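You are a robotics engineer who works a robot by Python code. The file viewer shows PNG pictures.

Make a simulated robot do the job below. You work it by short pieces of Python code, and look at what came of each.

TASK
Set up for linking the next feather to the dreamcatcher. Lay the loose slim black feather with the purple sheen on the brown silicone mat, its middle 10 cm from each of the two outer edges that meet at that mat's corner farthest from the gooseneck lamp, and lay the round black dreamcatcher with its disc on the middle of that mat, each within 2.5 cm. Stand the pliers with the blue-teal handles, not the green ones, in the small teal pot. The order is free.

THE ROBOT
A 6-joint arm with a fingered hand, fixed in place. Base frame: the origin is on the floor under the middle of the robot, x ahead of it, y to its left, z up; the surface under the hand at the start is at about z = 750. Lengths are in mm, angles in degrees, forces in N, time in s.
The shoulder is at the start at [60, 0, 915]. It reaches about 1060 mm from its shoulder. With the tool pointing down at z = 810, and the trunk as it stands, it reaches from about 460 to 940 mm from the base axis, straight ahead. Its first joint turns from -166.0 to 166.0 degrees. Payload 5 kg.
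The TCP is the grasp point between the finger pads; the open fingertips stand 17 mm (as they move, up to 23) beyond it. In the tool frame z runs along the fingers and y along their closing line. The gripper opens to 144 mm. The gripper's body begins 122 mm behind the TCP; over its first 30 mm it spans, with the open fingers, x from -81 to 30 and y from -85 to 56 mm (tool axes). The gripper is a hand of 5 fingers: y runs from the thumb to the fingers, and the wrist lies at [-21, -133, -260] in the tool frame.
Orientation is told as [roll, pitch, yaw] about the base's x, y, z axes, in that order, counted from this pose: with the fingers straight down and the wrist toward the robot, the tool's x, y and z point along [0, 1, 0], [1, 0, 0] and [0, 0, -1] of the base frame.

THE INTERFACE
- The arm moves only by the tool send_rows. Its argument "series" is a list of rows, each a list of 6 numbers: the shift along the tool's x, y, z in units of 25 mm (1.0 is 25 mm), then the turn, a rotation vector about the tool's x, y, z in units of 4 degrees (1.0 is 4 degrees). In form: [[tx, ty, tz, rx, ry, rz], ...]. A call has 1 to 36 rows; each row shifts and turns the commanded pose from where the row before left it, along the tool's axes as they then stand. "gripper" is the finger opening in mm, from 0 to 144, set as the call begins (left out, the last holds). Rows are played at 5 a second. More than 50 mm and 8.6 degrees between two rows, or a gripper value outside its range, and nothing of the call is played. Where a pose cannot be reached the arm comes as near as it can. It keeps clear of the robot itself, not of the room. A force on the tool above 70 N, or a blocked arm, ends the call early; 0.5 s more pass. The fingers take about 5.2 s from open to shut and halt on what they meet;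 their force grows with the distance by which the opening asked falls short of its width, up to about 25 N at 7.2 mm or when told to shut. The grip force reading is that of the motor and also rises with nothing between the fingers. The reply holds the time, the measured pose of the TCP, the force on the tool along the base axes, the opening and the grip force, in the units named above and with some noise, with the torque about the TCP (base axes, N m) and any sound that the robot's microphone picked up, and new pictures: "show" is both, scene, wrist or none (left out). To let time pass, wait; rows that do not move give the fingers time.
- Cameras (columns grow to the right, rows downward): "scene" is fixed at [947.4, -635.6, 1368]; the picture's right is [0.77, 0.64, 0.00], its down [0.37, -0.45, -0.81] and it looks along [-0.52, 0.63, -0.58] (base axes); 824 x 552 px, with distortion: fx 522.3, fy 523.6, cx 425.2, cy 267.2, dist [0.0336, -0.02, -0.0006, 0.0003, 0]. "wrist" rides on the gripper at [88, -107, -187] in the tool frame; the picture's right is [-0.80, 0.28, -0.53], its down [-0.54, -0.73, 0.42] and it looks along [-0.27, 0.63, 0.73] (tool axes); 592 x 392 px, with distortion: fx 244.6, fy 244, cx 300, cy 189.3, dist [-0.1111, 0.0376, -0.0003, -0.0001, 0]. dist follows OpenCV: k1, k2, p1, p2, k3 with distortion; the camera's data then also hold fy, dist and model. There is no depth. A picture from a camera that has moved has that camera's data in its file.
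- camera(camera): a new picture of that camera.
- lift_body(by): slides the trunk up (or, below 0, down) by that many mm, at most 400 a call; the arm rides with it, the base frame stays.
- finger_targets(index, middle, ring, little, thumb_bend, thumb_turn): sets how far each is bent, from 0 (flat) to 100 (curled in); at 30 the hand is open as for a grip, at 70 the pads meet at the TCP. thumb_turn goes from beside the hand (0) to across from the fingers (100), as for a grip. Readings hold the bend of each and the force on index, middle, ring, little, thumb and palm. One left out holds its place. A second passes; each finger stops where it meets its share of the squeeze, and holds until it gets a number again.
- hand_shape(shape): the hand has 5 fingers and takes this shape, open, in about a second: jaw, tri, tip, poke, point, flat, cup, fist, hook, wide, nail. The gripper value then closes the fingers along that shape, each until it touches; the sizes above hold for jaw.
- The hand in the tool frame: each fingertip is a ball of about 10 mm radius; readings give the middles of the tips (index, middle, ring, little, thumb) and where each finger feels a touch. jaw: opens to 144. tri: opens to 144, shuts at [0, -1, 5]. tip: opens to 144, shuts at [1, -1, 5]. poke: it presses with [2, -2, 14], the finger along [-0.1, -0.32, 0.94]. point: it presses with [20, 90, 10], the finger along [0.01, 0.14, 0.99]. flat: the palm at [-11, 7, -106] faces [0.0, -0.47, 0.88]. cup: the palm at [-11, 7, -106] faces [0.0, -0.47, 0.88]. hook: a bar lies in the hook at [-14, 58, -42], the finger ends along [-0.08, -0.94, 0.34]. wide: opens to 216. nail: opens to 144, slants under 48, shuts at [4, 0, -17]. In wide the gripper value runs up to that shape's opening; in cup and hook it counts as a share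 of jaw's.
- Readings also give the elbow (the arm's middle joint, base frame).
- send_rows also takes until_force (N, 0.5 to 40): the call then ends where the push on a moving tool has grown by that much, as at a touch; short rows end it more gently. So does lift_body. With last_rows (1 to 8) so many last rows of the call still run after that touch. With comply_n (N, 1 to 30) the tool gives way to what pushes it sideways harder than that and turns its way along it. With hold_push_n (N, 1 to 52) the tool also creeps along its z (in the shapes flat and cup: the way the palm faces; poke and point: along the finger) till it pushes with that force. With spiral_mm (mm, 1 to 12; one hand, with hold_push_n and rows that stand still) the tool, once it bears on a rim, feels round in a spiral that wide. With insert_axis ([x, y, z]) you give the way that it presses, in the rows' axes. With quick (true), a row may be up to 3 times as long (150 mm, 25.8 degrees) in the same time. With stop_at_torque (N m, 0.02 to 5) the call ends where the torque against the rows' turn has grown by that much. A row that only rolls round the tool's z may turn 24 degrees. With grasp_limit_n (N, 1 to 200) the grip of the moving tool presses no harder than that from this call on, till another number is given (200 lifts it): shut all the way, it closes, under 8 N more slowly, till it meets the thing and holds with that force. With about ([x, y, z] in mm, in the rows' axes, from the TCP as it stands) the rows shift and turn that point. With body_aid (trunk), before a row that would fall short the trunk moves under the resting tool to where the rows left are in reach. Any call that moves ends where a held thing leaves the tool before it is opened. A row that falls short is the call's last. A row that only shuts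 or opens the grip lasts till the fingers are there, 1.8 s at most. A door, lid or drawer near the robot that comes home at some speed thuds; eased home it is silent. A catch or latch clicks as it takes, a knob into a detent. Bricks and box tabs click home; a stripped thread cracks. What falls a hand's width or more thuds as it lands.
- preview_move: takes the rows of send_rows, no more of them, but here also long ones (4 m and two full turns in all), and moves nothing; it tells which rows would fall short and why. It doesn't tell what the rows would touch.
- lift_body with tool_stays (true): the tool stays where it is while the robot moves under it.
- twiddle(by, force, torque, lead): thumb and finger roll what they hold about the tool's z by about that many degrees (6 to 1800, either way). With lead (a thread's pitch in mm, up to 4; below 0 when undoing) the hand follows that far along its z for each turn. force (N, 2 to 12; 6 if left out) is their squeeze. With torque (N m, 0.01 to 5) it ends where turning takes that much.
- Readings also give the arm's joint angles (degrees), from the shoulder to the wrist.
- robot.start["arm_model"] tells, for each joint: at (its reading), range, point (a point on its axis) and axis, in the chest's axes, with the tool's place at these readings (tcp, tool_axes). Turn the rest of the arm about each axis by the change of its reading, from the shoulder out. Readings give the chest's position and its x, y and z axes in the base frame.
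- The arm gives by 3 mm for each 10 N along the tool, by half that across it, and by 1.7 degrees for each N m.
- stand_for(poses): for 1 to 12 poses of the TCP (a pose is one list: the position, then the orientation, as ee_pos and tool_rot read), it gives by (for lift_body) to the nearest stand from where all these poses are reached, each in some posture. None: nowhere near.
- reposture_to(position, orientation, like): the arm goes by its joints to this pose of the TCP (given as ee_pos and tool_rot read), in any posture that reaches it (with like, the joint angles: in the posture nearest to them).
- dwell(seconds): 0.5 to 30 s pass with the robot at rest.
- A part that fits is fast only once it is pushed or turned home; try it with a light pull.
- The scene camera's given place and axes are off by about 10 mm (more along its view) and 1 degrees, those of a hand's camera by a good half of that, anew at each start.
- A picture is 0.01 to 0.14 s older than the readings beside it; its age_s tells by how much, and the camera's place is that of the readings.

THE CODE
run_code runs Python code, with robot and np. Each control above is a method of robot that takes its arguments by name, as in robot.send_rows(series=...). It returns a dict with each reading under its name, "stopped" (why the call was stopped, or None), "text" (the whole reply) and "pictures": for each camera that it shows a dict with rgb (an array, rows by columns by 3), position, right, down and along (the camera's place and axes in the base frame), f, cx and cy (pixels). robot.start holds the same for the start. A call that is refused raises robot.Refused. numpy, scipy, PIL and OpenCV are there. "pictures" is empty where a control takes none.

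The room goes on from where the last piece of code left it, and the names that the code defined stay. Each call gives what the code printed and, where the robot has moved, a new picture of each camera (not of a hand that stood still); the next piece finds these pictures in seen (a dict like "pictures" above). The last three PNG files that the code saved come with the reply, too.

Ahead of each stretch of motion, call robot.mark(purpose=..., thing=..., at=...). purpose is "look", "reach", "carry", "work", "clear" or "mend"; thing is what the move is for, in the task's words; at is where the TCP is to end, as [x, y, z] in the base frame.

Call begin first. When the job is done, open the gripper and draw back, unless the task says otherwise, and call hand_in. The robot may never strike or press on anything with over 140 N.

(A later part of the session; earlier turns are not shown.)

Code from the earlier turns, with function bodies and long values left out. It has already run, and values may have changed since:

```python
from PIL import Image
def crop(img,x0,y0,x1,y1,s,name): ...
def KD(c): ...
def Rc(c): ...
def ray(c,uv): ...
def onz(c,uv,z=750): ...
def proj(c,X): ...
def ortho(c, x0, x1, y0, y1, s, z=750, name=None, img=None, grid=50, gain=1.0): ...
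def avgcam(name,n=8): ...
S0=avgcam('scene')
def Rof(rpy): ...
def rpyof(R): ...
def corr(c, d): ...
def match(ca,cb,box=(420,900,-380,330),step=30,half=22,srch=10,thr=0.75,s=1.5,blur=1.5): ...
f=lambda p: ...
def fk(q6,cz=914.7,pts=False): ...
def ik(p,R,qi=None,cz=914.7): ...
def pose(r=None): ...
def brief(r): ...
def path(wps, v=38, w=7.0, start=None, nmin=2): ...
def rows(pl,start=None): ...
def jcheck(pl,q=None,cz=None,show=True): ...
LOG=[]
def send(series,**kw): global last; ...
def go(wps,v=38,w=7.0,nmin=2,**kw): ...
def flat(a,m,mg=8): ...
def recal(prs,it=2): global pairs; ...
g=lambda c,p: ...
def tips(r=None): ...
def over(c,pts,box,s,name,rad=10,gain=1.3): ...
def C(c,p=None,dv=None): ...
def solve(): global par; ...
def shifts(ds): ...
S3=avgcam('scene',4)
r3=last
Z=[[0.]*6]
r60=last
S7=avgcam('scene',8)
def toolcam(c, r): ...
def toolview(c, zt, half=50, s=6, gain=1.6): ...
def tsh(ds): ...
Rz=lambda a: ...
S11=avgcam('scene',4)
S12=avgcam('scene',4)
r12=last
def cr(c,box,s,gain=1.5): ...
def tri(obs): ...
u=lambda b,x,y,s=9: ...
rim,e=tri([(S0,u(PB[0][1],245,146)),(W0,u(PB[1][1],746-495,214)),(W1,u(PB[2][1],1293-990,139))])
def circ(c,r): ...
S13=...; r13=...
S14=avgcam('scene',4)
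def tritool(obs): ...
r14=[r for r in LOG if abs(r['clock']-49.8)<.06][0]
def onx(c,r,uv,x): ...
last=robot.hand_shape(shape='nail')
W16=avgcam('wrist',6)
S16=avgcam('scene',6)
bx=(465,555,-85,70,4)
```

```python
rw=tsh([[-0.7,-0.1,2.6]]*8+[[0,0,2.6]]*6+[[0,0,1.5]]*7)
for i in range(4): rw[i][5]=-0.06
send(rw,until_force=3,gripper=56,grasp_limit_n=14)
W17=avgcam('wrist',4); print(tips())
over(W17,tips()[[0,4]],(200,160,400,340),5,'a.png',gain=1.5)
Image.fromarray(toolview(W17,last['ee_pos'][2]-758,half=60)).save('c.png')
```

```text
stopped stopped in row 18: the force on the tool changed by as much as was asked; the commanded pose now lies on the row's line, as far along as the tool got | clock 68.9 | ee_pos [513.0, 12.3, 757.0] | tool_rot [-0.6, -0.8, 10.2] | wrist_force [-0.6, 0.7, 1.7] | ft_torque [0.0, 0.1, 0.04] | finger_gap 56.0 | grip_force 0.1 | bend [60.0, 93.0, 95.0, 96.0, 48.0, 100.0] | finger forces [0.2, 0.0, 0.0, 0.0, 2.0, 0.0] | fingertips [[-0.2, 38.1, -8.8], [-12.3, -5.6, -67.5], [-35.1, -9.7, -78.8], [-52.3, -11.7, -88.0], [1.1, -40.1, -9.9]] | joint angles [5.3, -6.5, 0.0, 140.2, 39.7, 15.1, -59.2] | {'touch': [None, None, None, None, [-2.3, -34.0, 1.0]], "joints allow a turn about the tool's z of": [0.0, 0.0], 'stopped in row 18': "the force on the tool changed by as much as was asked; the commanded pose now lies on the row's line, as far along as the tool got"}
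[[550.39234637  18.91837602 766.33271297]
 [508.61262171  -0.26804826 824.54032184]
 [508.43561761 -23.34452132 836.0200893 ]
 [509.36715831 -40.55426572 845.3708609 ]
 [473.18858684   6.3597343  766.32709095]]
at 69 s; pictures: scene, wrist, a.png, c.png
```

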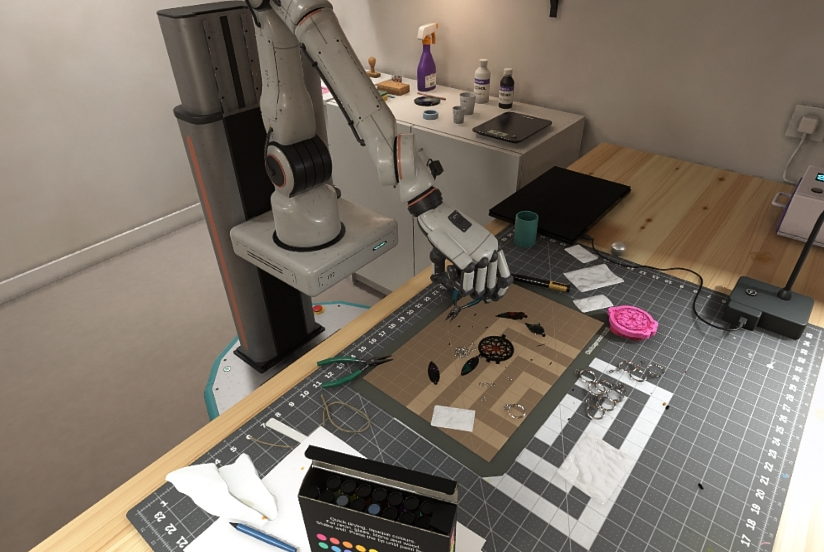

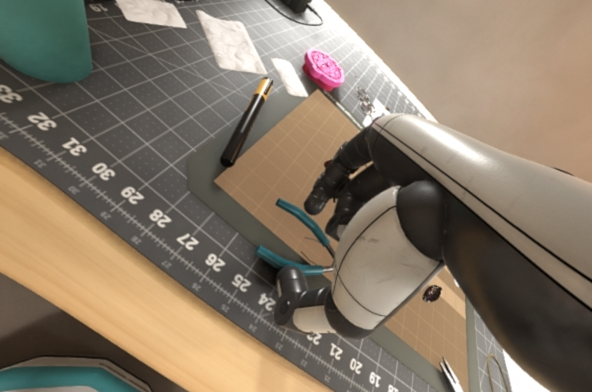

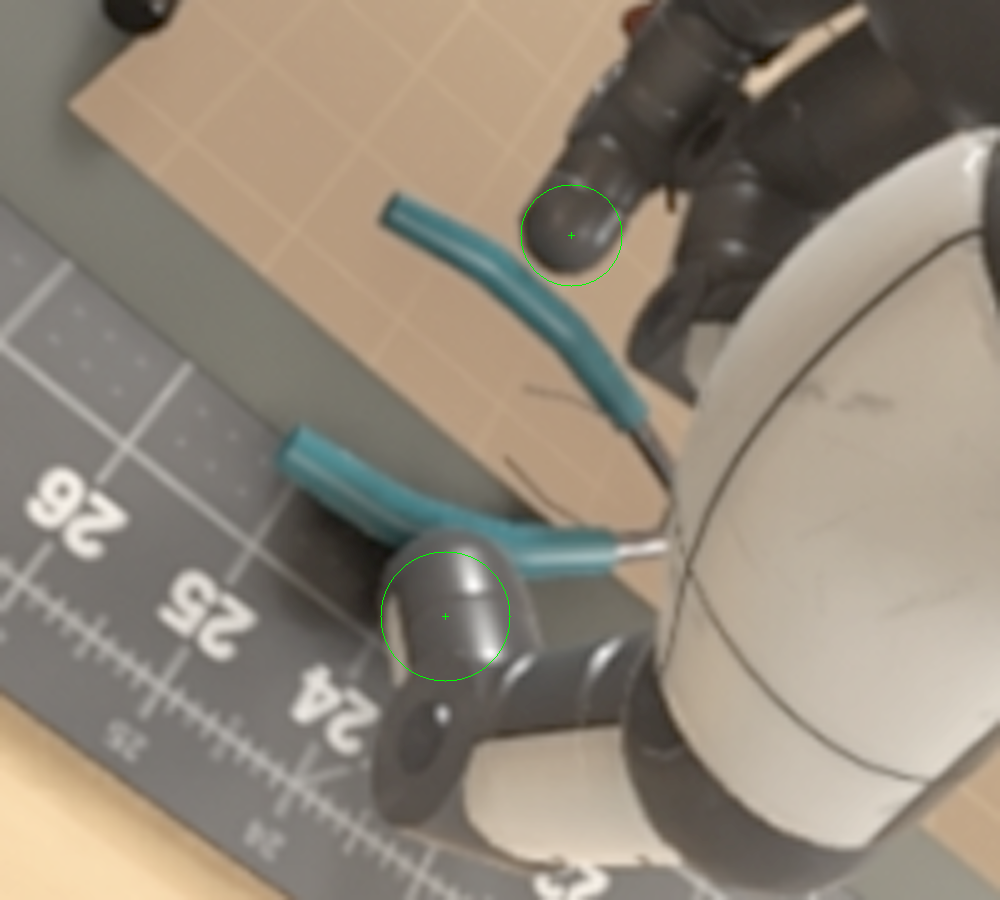

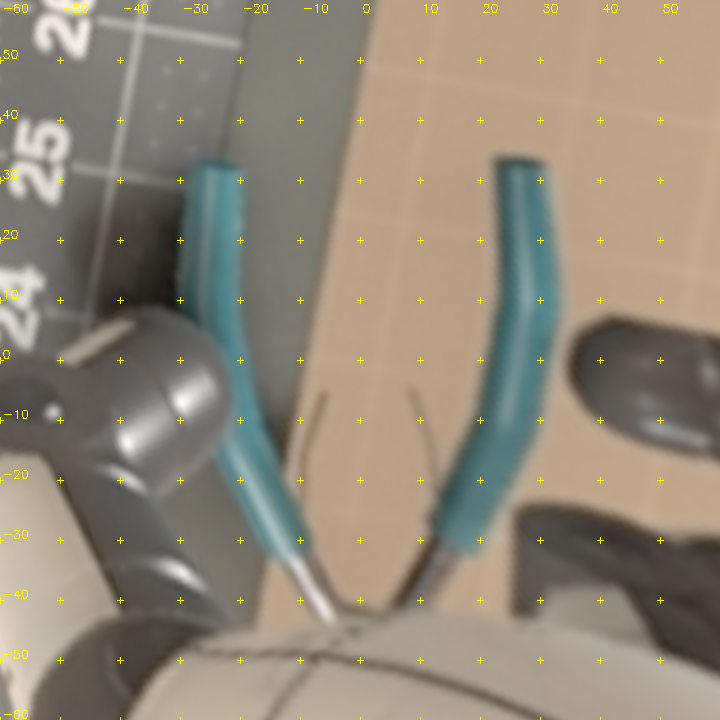

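```python
send(tsh([[0,0,2.2],[0,0,1.6],[0,0,0]]),gripper=52.5,hold_push_n=4)
send(tsh([[0,0,1.8],[0,0,1.0]]),gripper=47.5)
W17=avgcam('wrist',2); print(tips())
over(W17,tips()[[0,4]],(200,160,400,340),5,'a.png',gain=1.5)
Image.fromarray(toolview(W17,last['ee_pos'][2]-758,half=60)).save('c.png')
```

```text
stopped None | clock 70.0 | ee_pos [513.1, 12.3, 755.4] | tool_rot [-0.6, -0.8, 10.0] | wrist_force [-1.6, -0.2, 3.3] | ft_torque [0.01, 0.0, 0.0] | finger_gap 54.4 | grip_force 8.5 | bend [63.0, 97.0, 99.0, 100.0, 48.0, 100.0] | finger forces [2.3, 0.0, 0.1, 0.0, 3.4, 0.0] | fingertips [[0.9, 35.0, -10.3], [-12.7, -4.3, -76.1], [-34.6, -9.3, -86.9], [-52.6, -10.2, -95.5], [0.4, -37.1, -11.8]] | joint angles [5.4, -6.3, 0.0, 140.3, 41.9, 14.6, -61.1] | {'touch': [[4.9, 29.8, -0.9], None, None, None, [-3.0, -31.6, -1.2]], "joints allow a turn about the tool's z of": [0.0, 0.0]}
stopped None | clock 71.0 | ee_pos [512.4, 11.3, 751.0] | tool_rot [-0.6, -0.7, 10.0] | wrist_force [-0.9, 0.6, 1.4] | ft_torque [0.03, -0.01, -0.02] | finger_gap 40.6 | grip_force 3.0 | bend [70.0, 100.0, 100.0, 100.0, 48.0, 100.0] | finger forces [5.3, 0.1, 0.0, 0.1, 6.0, 0.1] | fingertips [[2.3, 29.2, -14.6], [-12.0, -4.2, -81.6], [-35.6, -7.5, -92.5], [-52.1, -7.9, -99.0], [2.1, -30.7, -15.7]] | joint angles [5.5, -5.8, 0.0, 140.4, 43.7, 14.2, -62.9] | {'touch': [[3.0, 21.9, -8.3], None, None, None, [2.2, -23.1, -9.7]], "joints allow a turn about the tool's z of": [0.0, -110.0]}
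[[540.55296366  18.75472682 765.93076305]
 [509.21617799  -0.57816536 832.66377695]
 [509.9104982  -24.30258877 843.76916542]
 [512.28954406 -40.5676026  850.4362087 ]
 [481.58685017   8.16603254 766.3009165 ]]
at 71 s; pictures: scene, wrist, a.png, c.png
```

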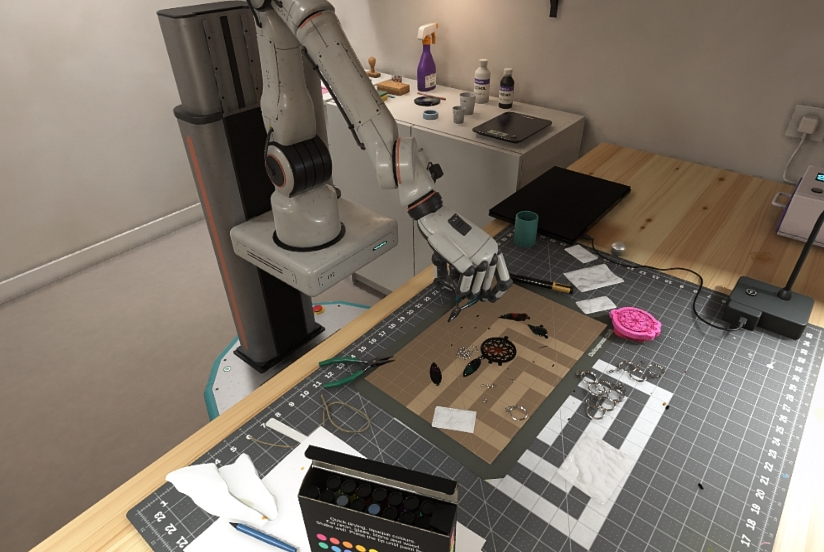

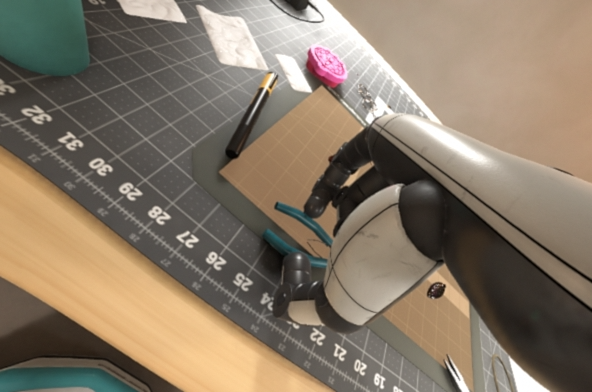

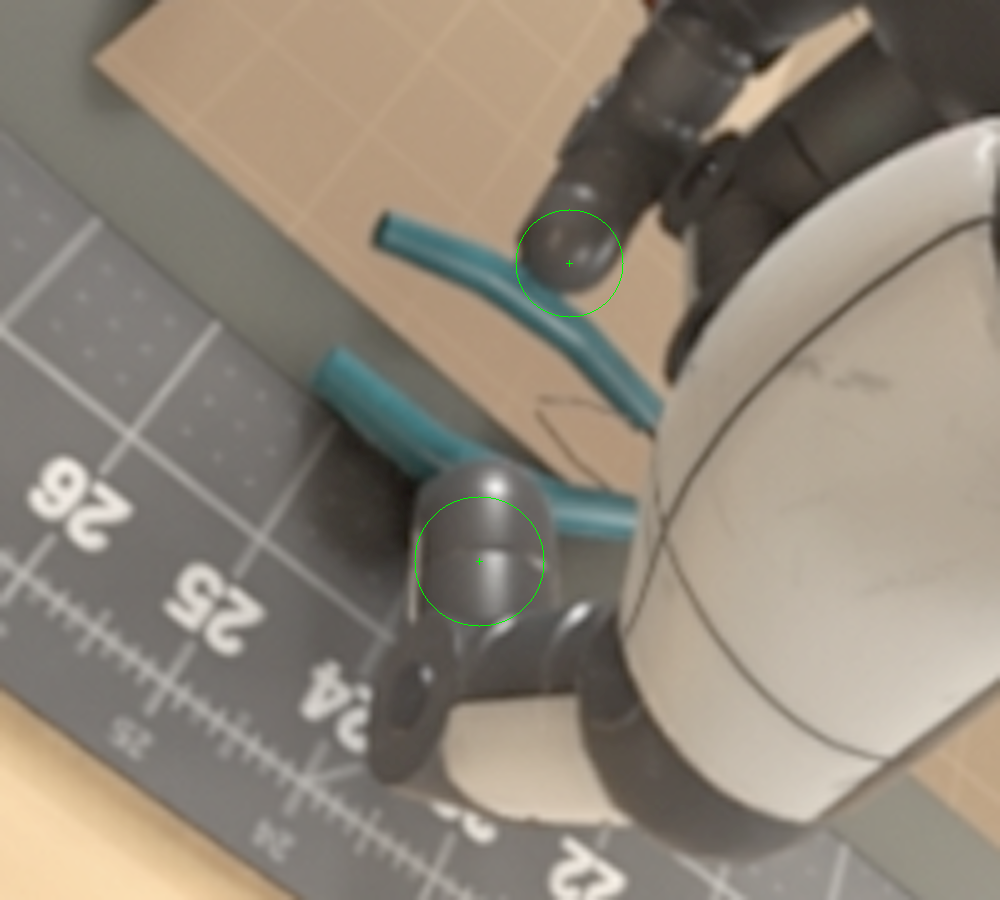

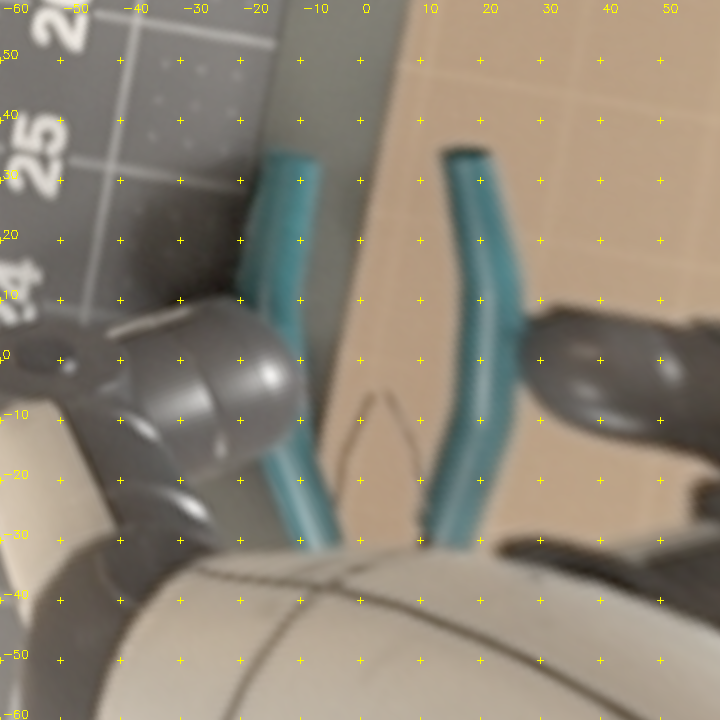

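```python
send(Z*2,gripper=0,grasp_limit_n=14)
W18=avgcam('wrist',3); S18=avgcam('scene',4); print(tips()); r18=last
over(W18,tips()[[0,4]],(200,160,400,340),5,'a.png',gain=1.5)
Image.fromarray(np.hstack([ortho(C(c),400,840,-320,300,1.7,754,gain=1.4) for c in(S16,S18)])).save('b.png')
Image.fromarray(toolview(W18,last['ee_pos'][2]-758,half=60)).save('c.png')
```

```text
stopped None | clock 72.8 | ee_pos [512.7, 11.6, 750.8] | tool_rot [-0.6, -0.7, 10.1] | wrist_force [-0.1, -0.5, 1.8] | ft_torque [-0.02, 0.0, 0.01] | finger_gap 37.9 | grip_force 9.7 | bend [70.0, 97.0, 98.0, 99.0, 48.0, 100.0] | finger forces [4.7, 0.1, 0.0, 0.1, 5.2, 0.0] | fingertips [[1.9, 28.4, -15.8], [-12.2, -5.1, -75.1], [-35.2, -8.0, -85.7], [-51.9, -9.7, -94.4], [2.8, -30.1, -18.3]] | joint angles [5.5, -5.7, 0.0, 140.4, 43.7, 14.3, -63.0] | {'mean force': [0.0, -0.04, 0.28], 'touch': [[-1.5, 23.0, -8.1], None, None, None, [-1.8, -21.9, -7.4]], "joints allow a turn about the tool's z of": [0.0, -110.0]}
[[540.10582243  18.57958067 766.9250225 ]
 [508.77608586  -0.69150327 825.95571732]
 [509.80460414 -23.75630444 836.75974883]
 [510.93682225 -40.42402757 845.6127194 ]
 [482.32431803   9.22783521 768.70058041]]
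at 73 s; pictures: scene, wrist, a.png, b.png, c.png
```

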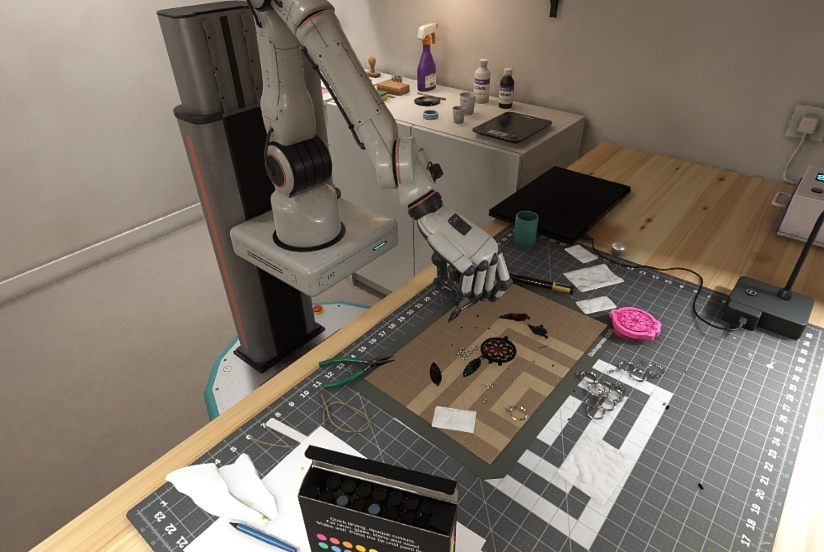

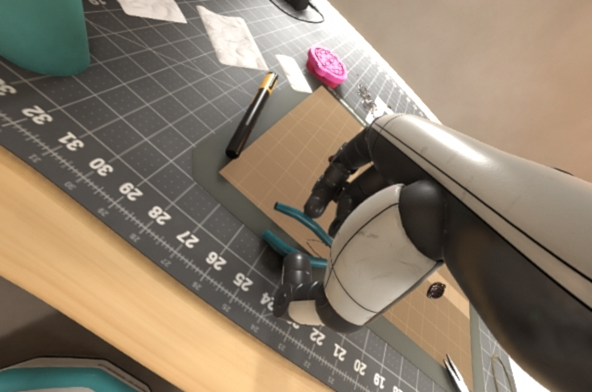

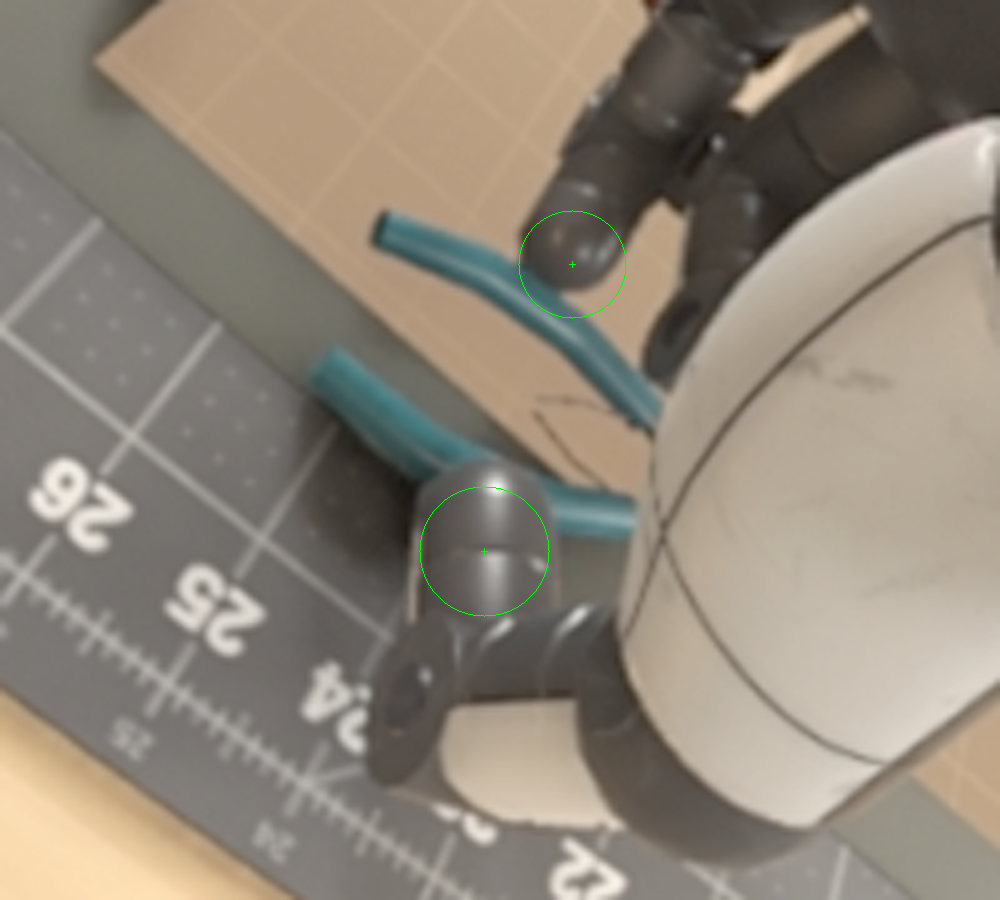

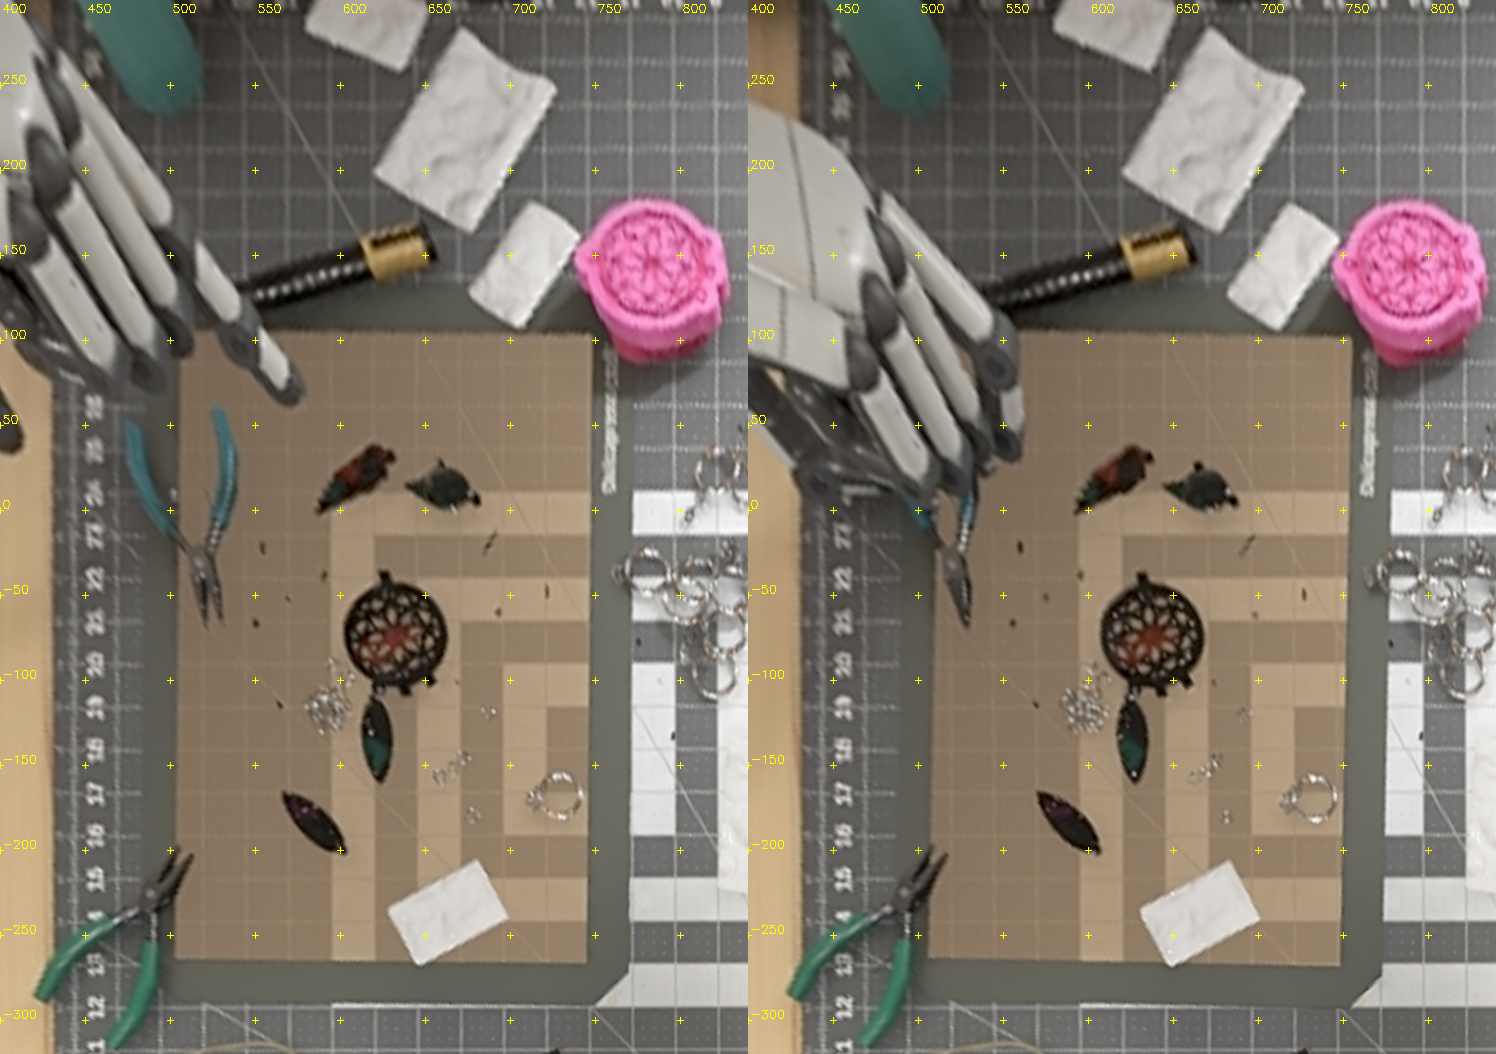

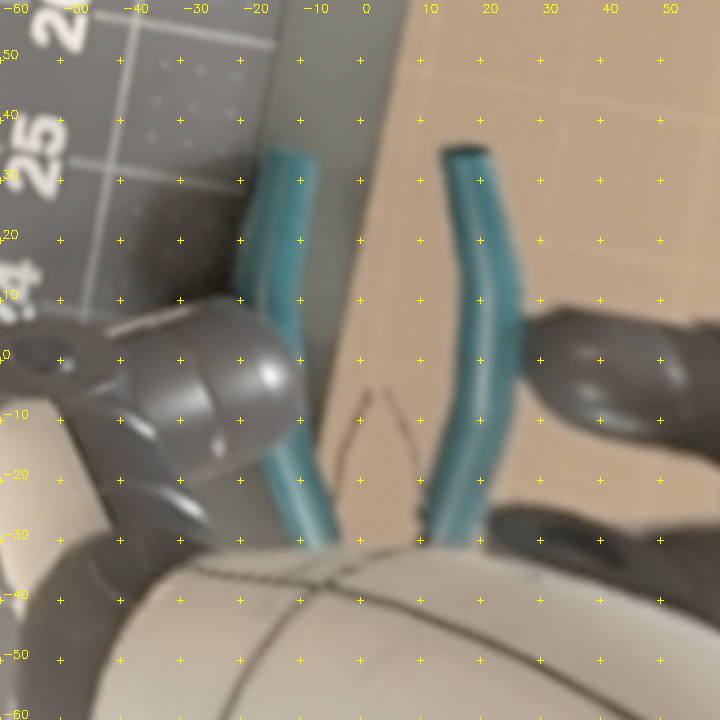

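```python
pgp,Rgp=pose()
robot.mark(purpose='carry',thing='pliers with the blue-teal handles',at=[492,270,848])
send(shifts([[0,0,3],[0,0,6],[0,0,8],[0,0,8]]))
W19=avgcam('wrist',3); S19=avgcam('scene',6); print(tips()); r19=last
nose0=onz(C(S18),proj(C(S18),[[400+(968-748)/1.7,300-628/1.7,754]]),757.5)[0]; noseT=Rgp.T@(nose0-pgp); print(nose0,noseT)
p,R=pose()
over(W19,tips()[[0,4]],(200,160,400,340),5,'a.png',gain=1.5)
over(S19,[p+R@noseT],(410,230,530,350),8,'b.png',gain=1.5,rad=2)
Image.fromarray(np.hstack([toolview(c,-7.2,half=60) for c in (W18,W19)])).save('c.png')
```

```text
stopped None | clock 74.1 | ee_pos [514.1, 13.6, 775.4] | tool_rot [-0.6, -0.7, 10.1] | wrist_force [0.7, -0.2, -0.2] | ft_torque [0.02, 0.01, 0.0] | finger_gap 36.4 | grip_force 14.2 | bend [70.0, 100.0, 100.0, 100.0, 48.0, 100.0] | finger forces [10.6, 0.0, 0.0, 0.0, 10.9, 0.1] | fingertips [[2.8, 28.8, -15.6], [-12.0, -3.8, -82.1], [-36.1, -5.4, -92.1], [-52.0, -7.7, -99.5], [2.2, -29.5, -16.2]] | joint angles [5.3, -8.9, 0.0, 139.1, 30.6, 18.1, -51.4] | {'touch': [[-2.3, 23.0, -7.2], None, None, None, [-2.7, -21.5, -8.0]], "joints allow a turn about the tool's z of": [0.0, 0.0]}
[[541.74465895  21.53411316 791.32051129]
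 [511.32375431   1.79052096 857.56859902]
 [513.83310353 -22.13413959 867.80010841]
 [514.25250134 -38.13011491 875.33754027]
 [484.44922773  10.72521336 791.21446507]]
[531.82740483 -72.7339456  757.5       ] [-86.4462503    4.12317522  -5.74519201]
at 74 s; pictures: scene, wrist, a.png, b.png, c.png
```

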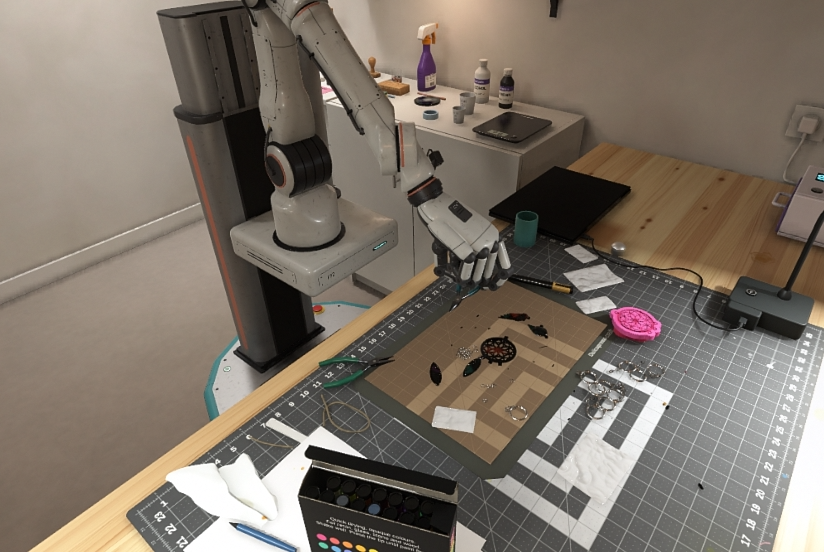

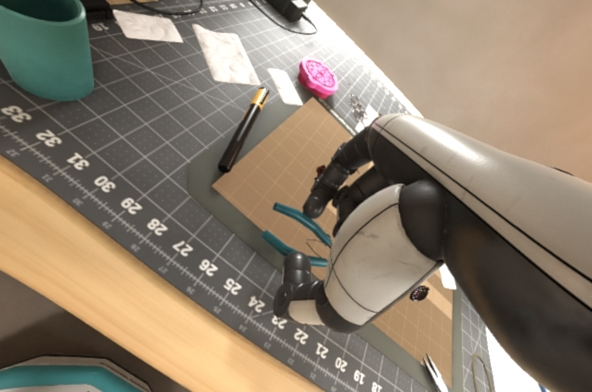

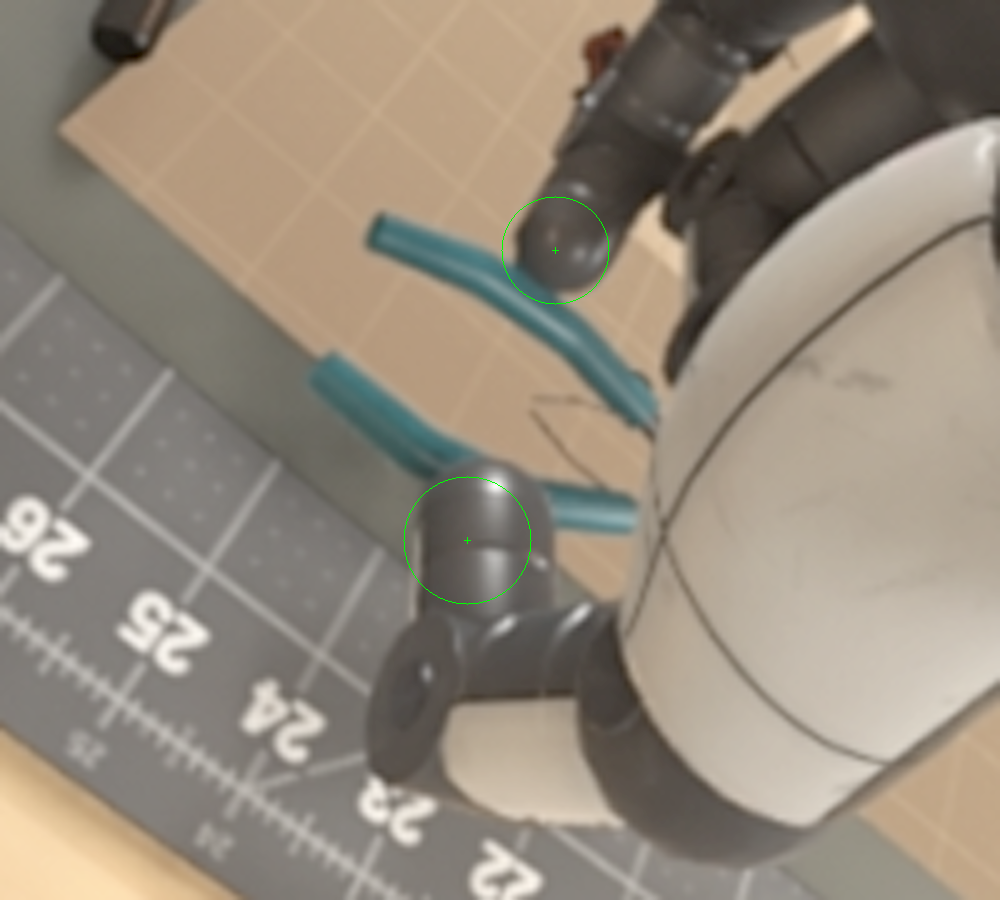

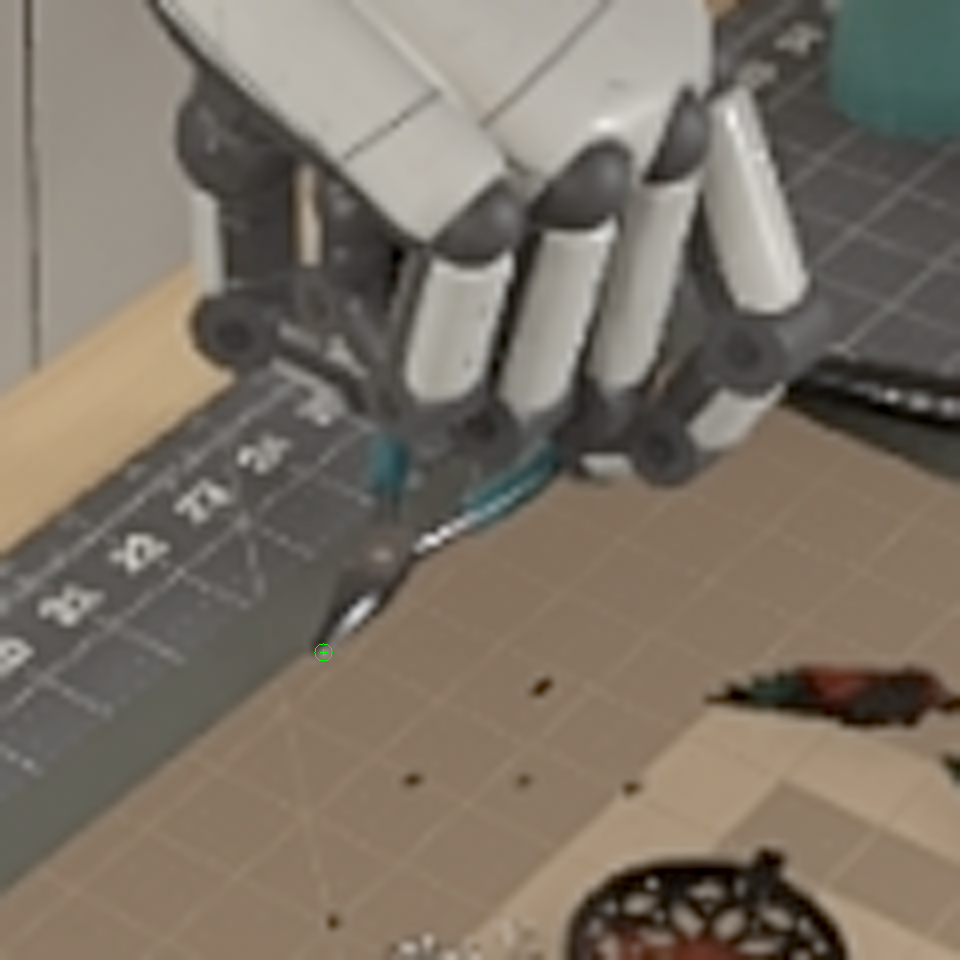

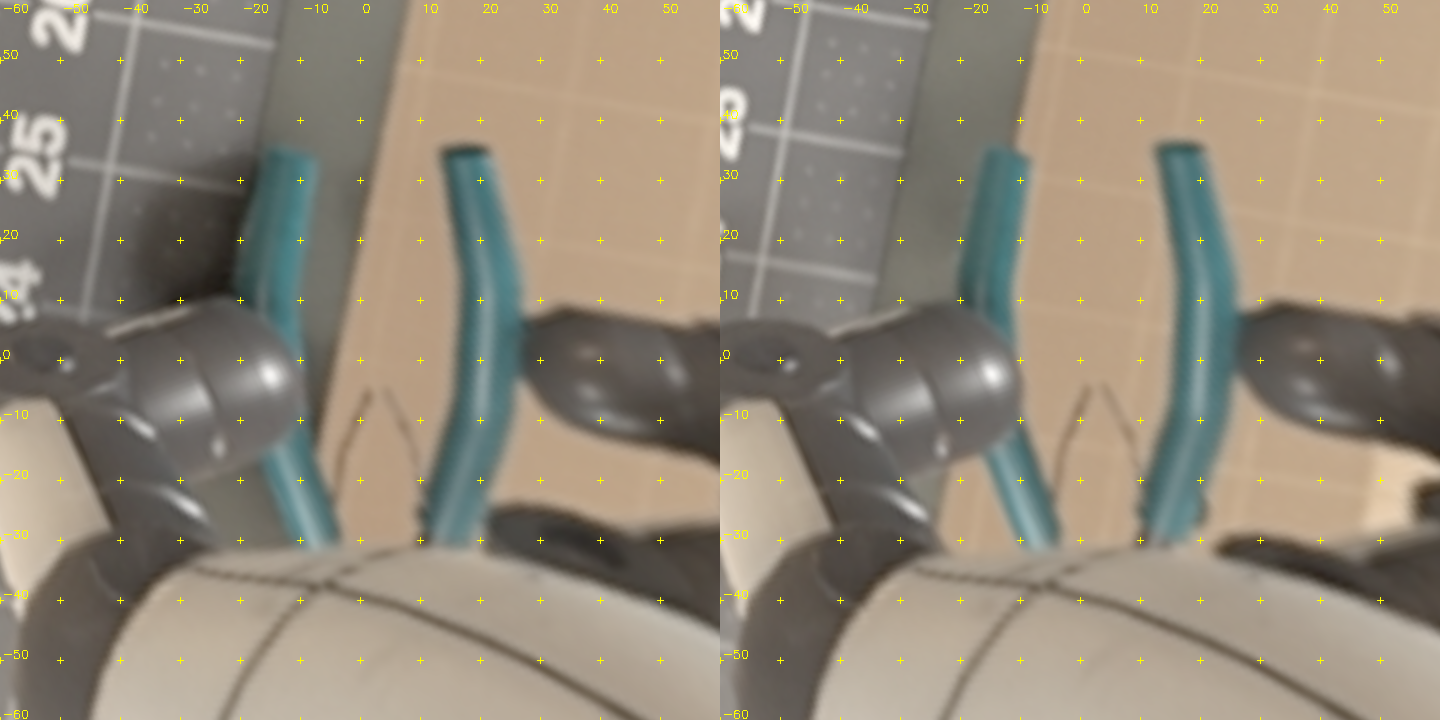

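```python
noseT=np.array([-86.5,3,-6.]); axT=np.array([0,1.5,-8])-noseT; axT/=np.linalg.norm(axT)
Rq=Rof([77,0,18]); up=Rq@axT; hz=np.r_[up[:2],0]/np.linalg.norm(up[:2]); print(up)
cross=rim+2*hz
ent=cross+up*16-Rq@noseT; print(ent, cross-up*62-Rq@noseT)
wp=[([512,35,828],Rof([9,0,11])),([503,150,908],Rof([54,0,15])),(ent+[6,-30,8],Rof([74,0,18])),(ent,Rq)]
pl=path(wp,v=22,w=5.5); Q,e=jcheck(pl)
print(np.array([a+b@noseT for a,b in pl]).round(0).tolist())
t=robot.preview_move(series=rows(pl))['text']; print(t)
if e<1 and 'every row' in t:
    send(rows(pl))
    W20=avgcam('wrist',4); S20=avgcam('scene',6); r20=last; p,R=pose()
    over(W20,[p+R@noseT,rim]+list(circ(rim,22)[::5]),(200,140,480,392),4,'a.png',gain=1.5,rad=1)
    over(S20,[p+R@noseT,rim],(470,130,590,260),8,'b.png',gain=1.5,rad=2)
    Image.fromarray(np.hstack([toolview(c,-7.2,half=60) for c in (W19,W20)])).save('c.png')
    print(p+R@noseT)
```

```text
[-0.07901124  0.18707822  0.97916238]
[482.38513299 285.08907515 917.33174761] [488.54800951 270.49697386 840.95708209]
n 19 maxerr 0.0 maxstep [3. 2. 2. 4. 7. 4.] min [  0. -11. 128.  30.  18. -84.] max [ 16.   9. 139.  75.  83. -51.] end [  0.   9. 133.  75.  83. -84.]
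[[532.0, -69.0, 789.0], [532.0, -63.0, 801.0], [532.0, -54.0, 816.0], [531.0, -42.0, 825.0], [530.0, -28.0, 831.0], [530.0, -14.0, 834.0], [529.0, 2.0, 837.0], [528.0, 18.0, 838.0], [526.0, 36.0, 839.0], [524.0, 56.0, 840.0], [522.0, 78.0, 841.0], [520.0, 103.0, 842.0], [516.0, 130.0, 843.0], [512.0, 157.0, 844.0], [508.0, 183.0, 844.0], [504.0, 209.0, 844.0], [499.0, 234.0, 843.0], [495.0, 253.0, 838.0], [493.0, 262.0, 834.0]]
every row is in reach
fingertips at the last pose, as now bent (base frame): [[514.0, 279.0, 925.0], [504.0, 204.0, 925.0], [506.0, 189.0, 904.0], [507.0, 178.0, 890.0], [458.0, 259.0, 924.0]]
stopped None | clock 78.5 | ee_pos [481.5, 281.1, 918.2] | tool_rot [76.8, -0.2, 17.7] | wrist_force [0.6, -0.2, -0.3] | ft_torque [-0.02, 0.01, 0.01] | finger_gap 36.0 | grip_force 14.2 | bend [70.0, 100.0, 100.0, 100.0, 48.0, 100.0] | finger forces [11.1, 0.0, 0.0, 0.0, 11.5, 0.1] | fingertips [[3.4, 28.6, -14.5], [-11.6, -2.9, -82.9], [-35.7, -6.2, -93.0], [-52.4, -7.0, -99.8], [2.2, -29.5, -16.2]] | joint angles [0.8, 8.6, 0.0, 133.9, 75.2, 83.1, -84.4] | {'touch': [[-2.0, 22.1, -7.0], None, None, None, [-2.6, -20.9, -7.1]], "joints allow a turn about the tool's z of": [160.0, -60.0]}
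[492.41482734 257.71776428 835.36650679]
at 79 s; pictures: scene, wrist, a.png, b.png, c.png
```

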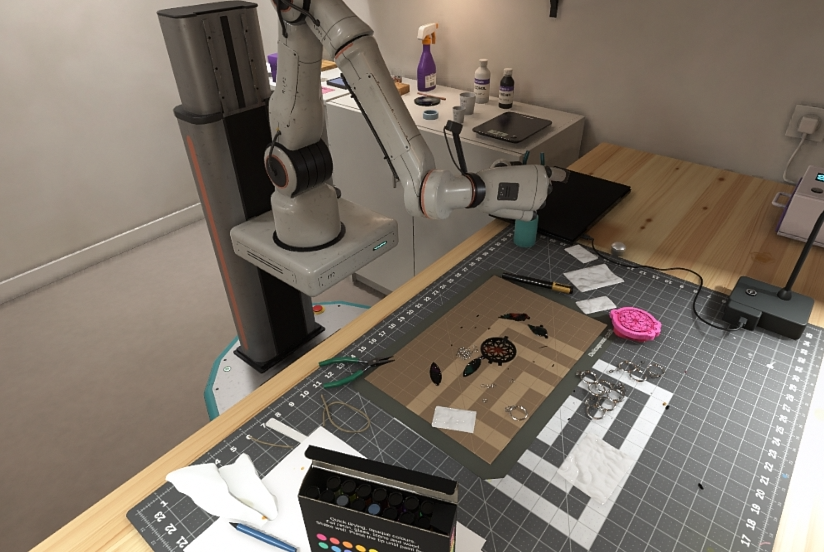

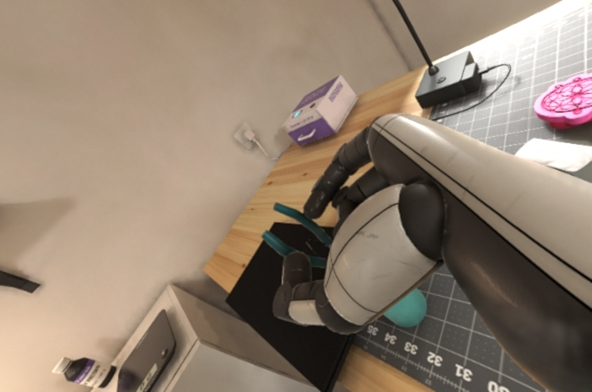

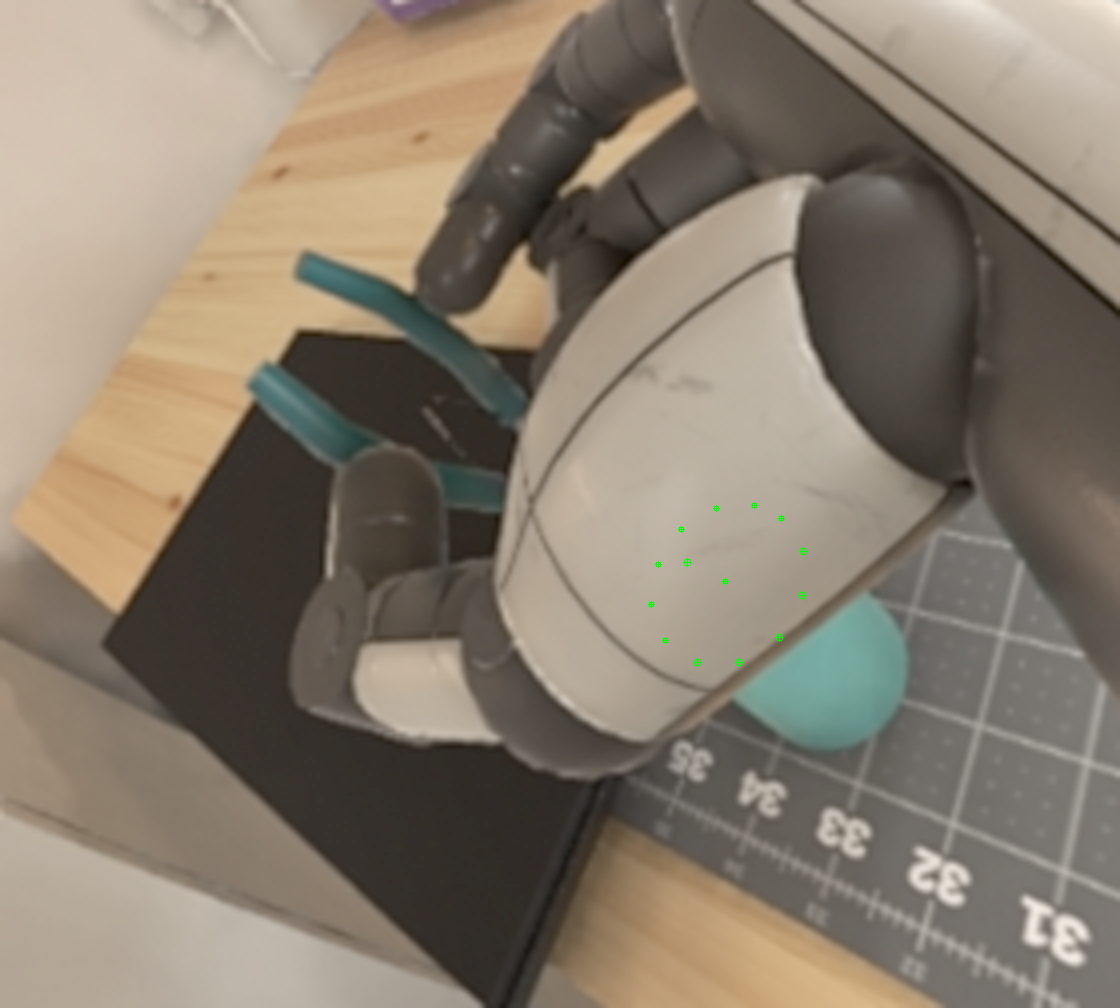

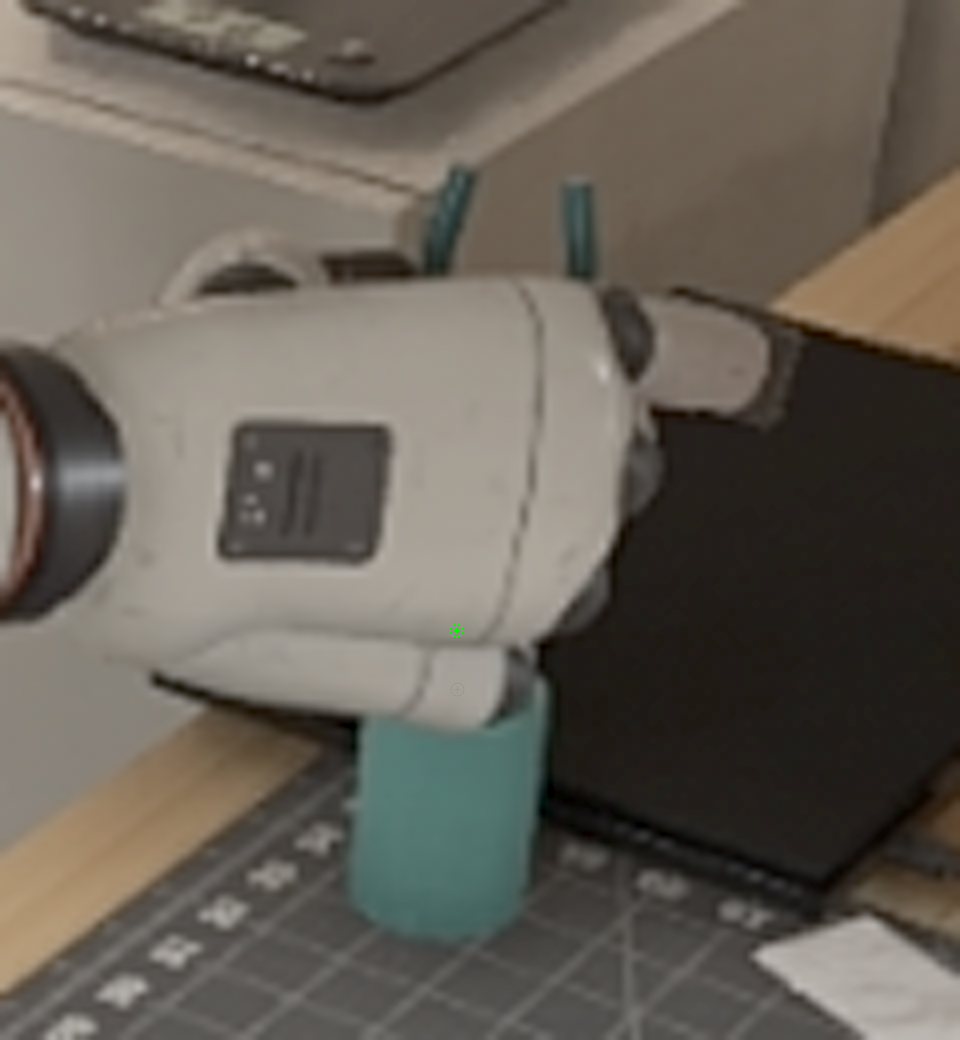

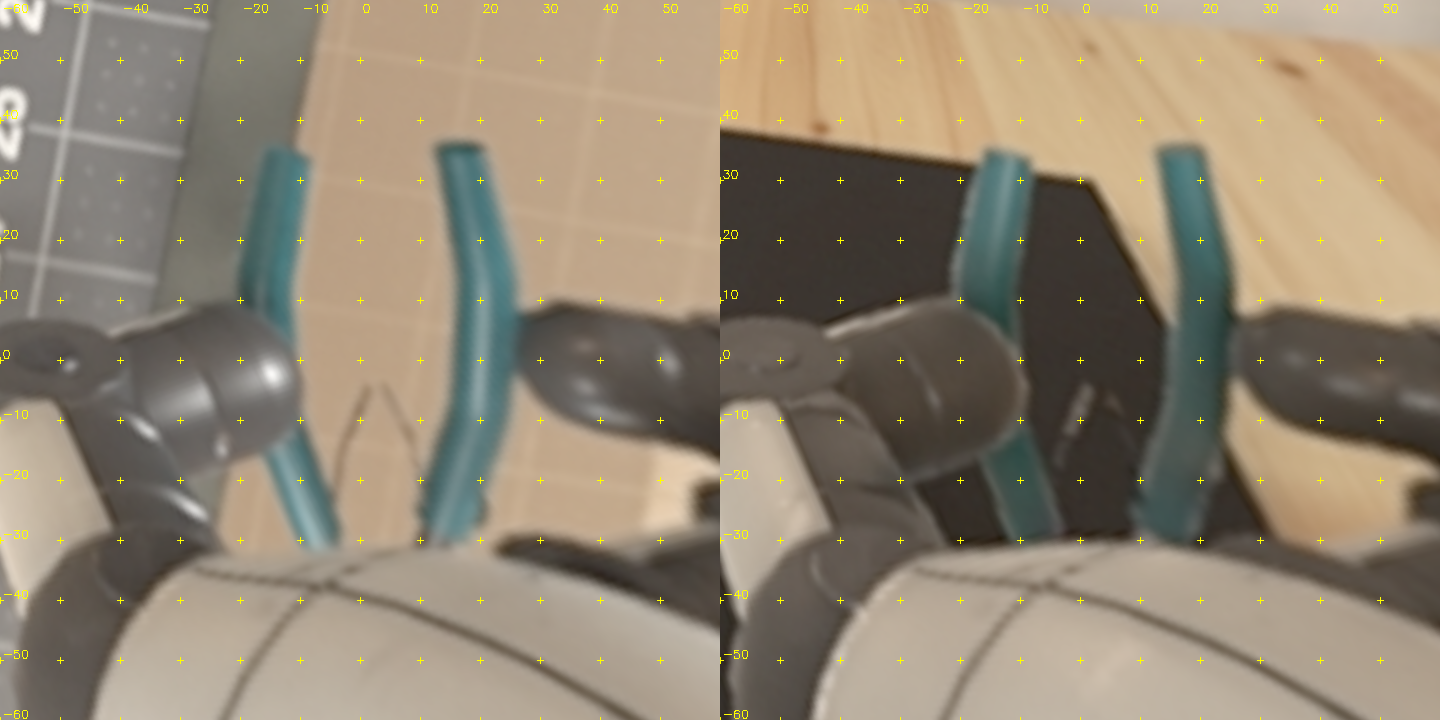

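```python
a=np.linspace(0,2*np.pi,60)
p,R=pose()
over(W20,list(circ(np.r_[rim[:2],754],24)[::3]),(360,260,450,350),9,'a.png',gain=1.3,rad=.5)
HE=np.array([[35,-13,-8.5],[35.5,16,-8.5]])
over(S20,[p+R@h for h in HE]+list(circ(np.r_[rim[:2],754],24)[::5]),(490,135,570,255),8,'b.png',gain=1.5,rad=1)
for uvS,uvW in(((461,168),(262,378)),((578,183),(304,266))):
    X,e=tri([(S20,u((470,130),*uvS,8)),(W20,u((200,140),*uvW,4))]); print(R.T@(X-p),e)
```

```text
[ 35.16025891 -13.12962498 -10.98194747] [array([-0.,  0.]), array([-0., -0.])]
[35.22330854 16.72184581 -8.17109399] [array([ 0.1, -0.2]), array([0.4, 0.3])]
at 79 s; pictures: a.png, b.png
```

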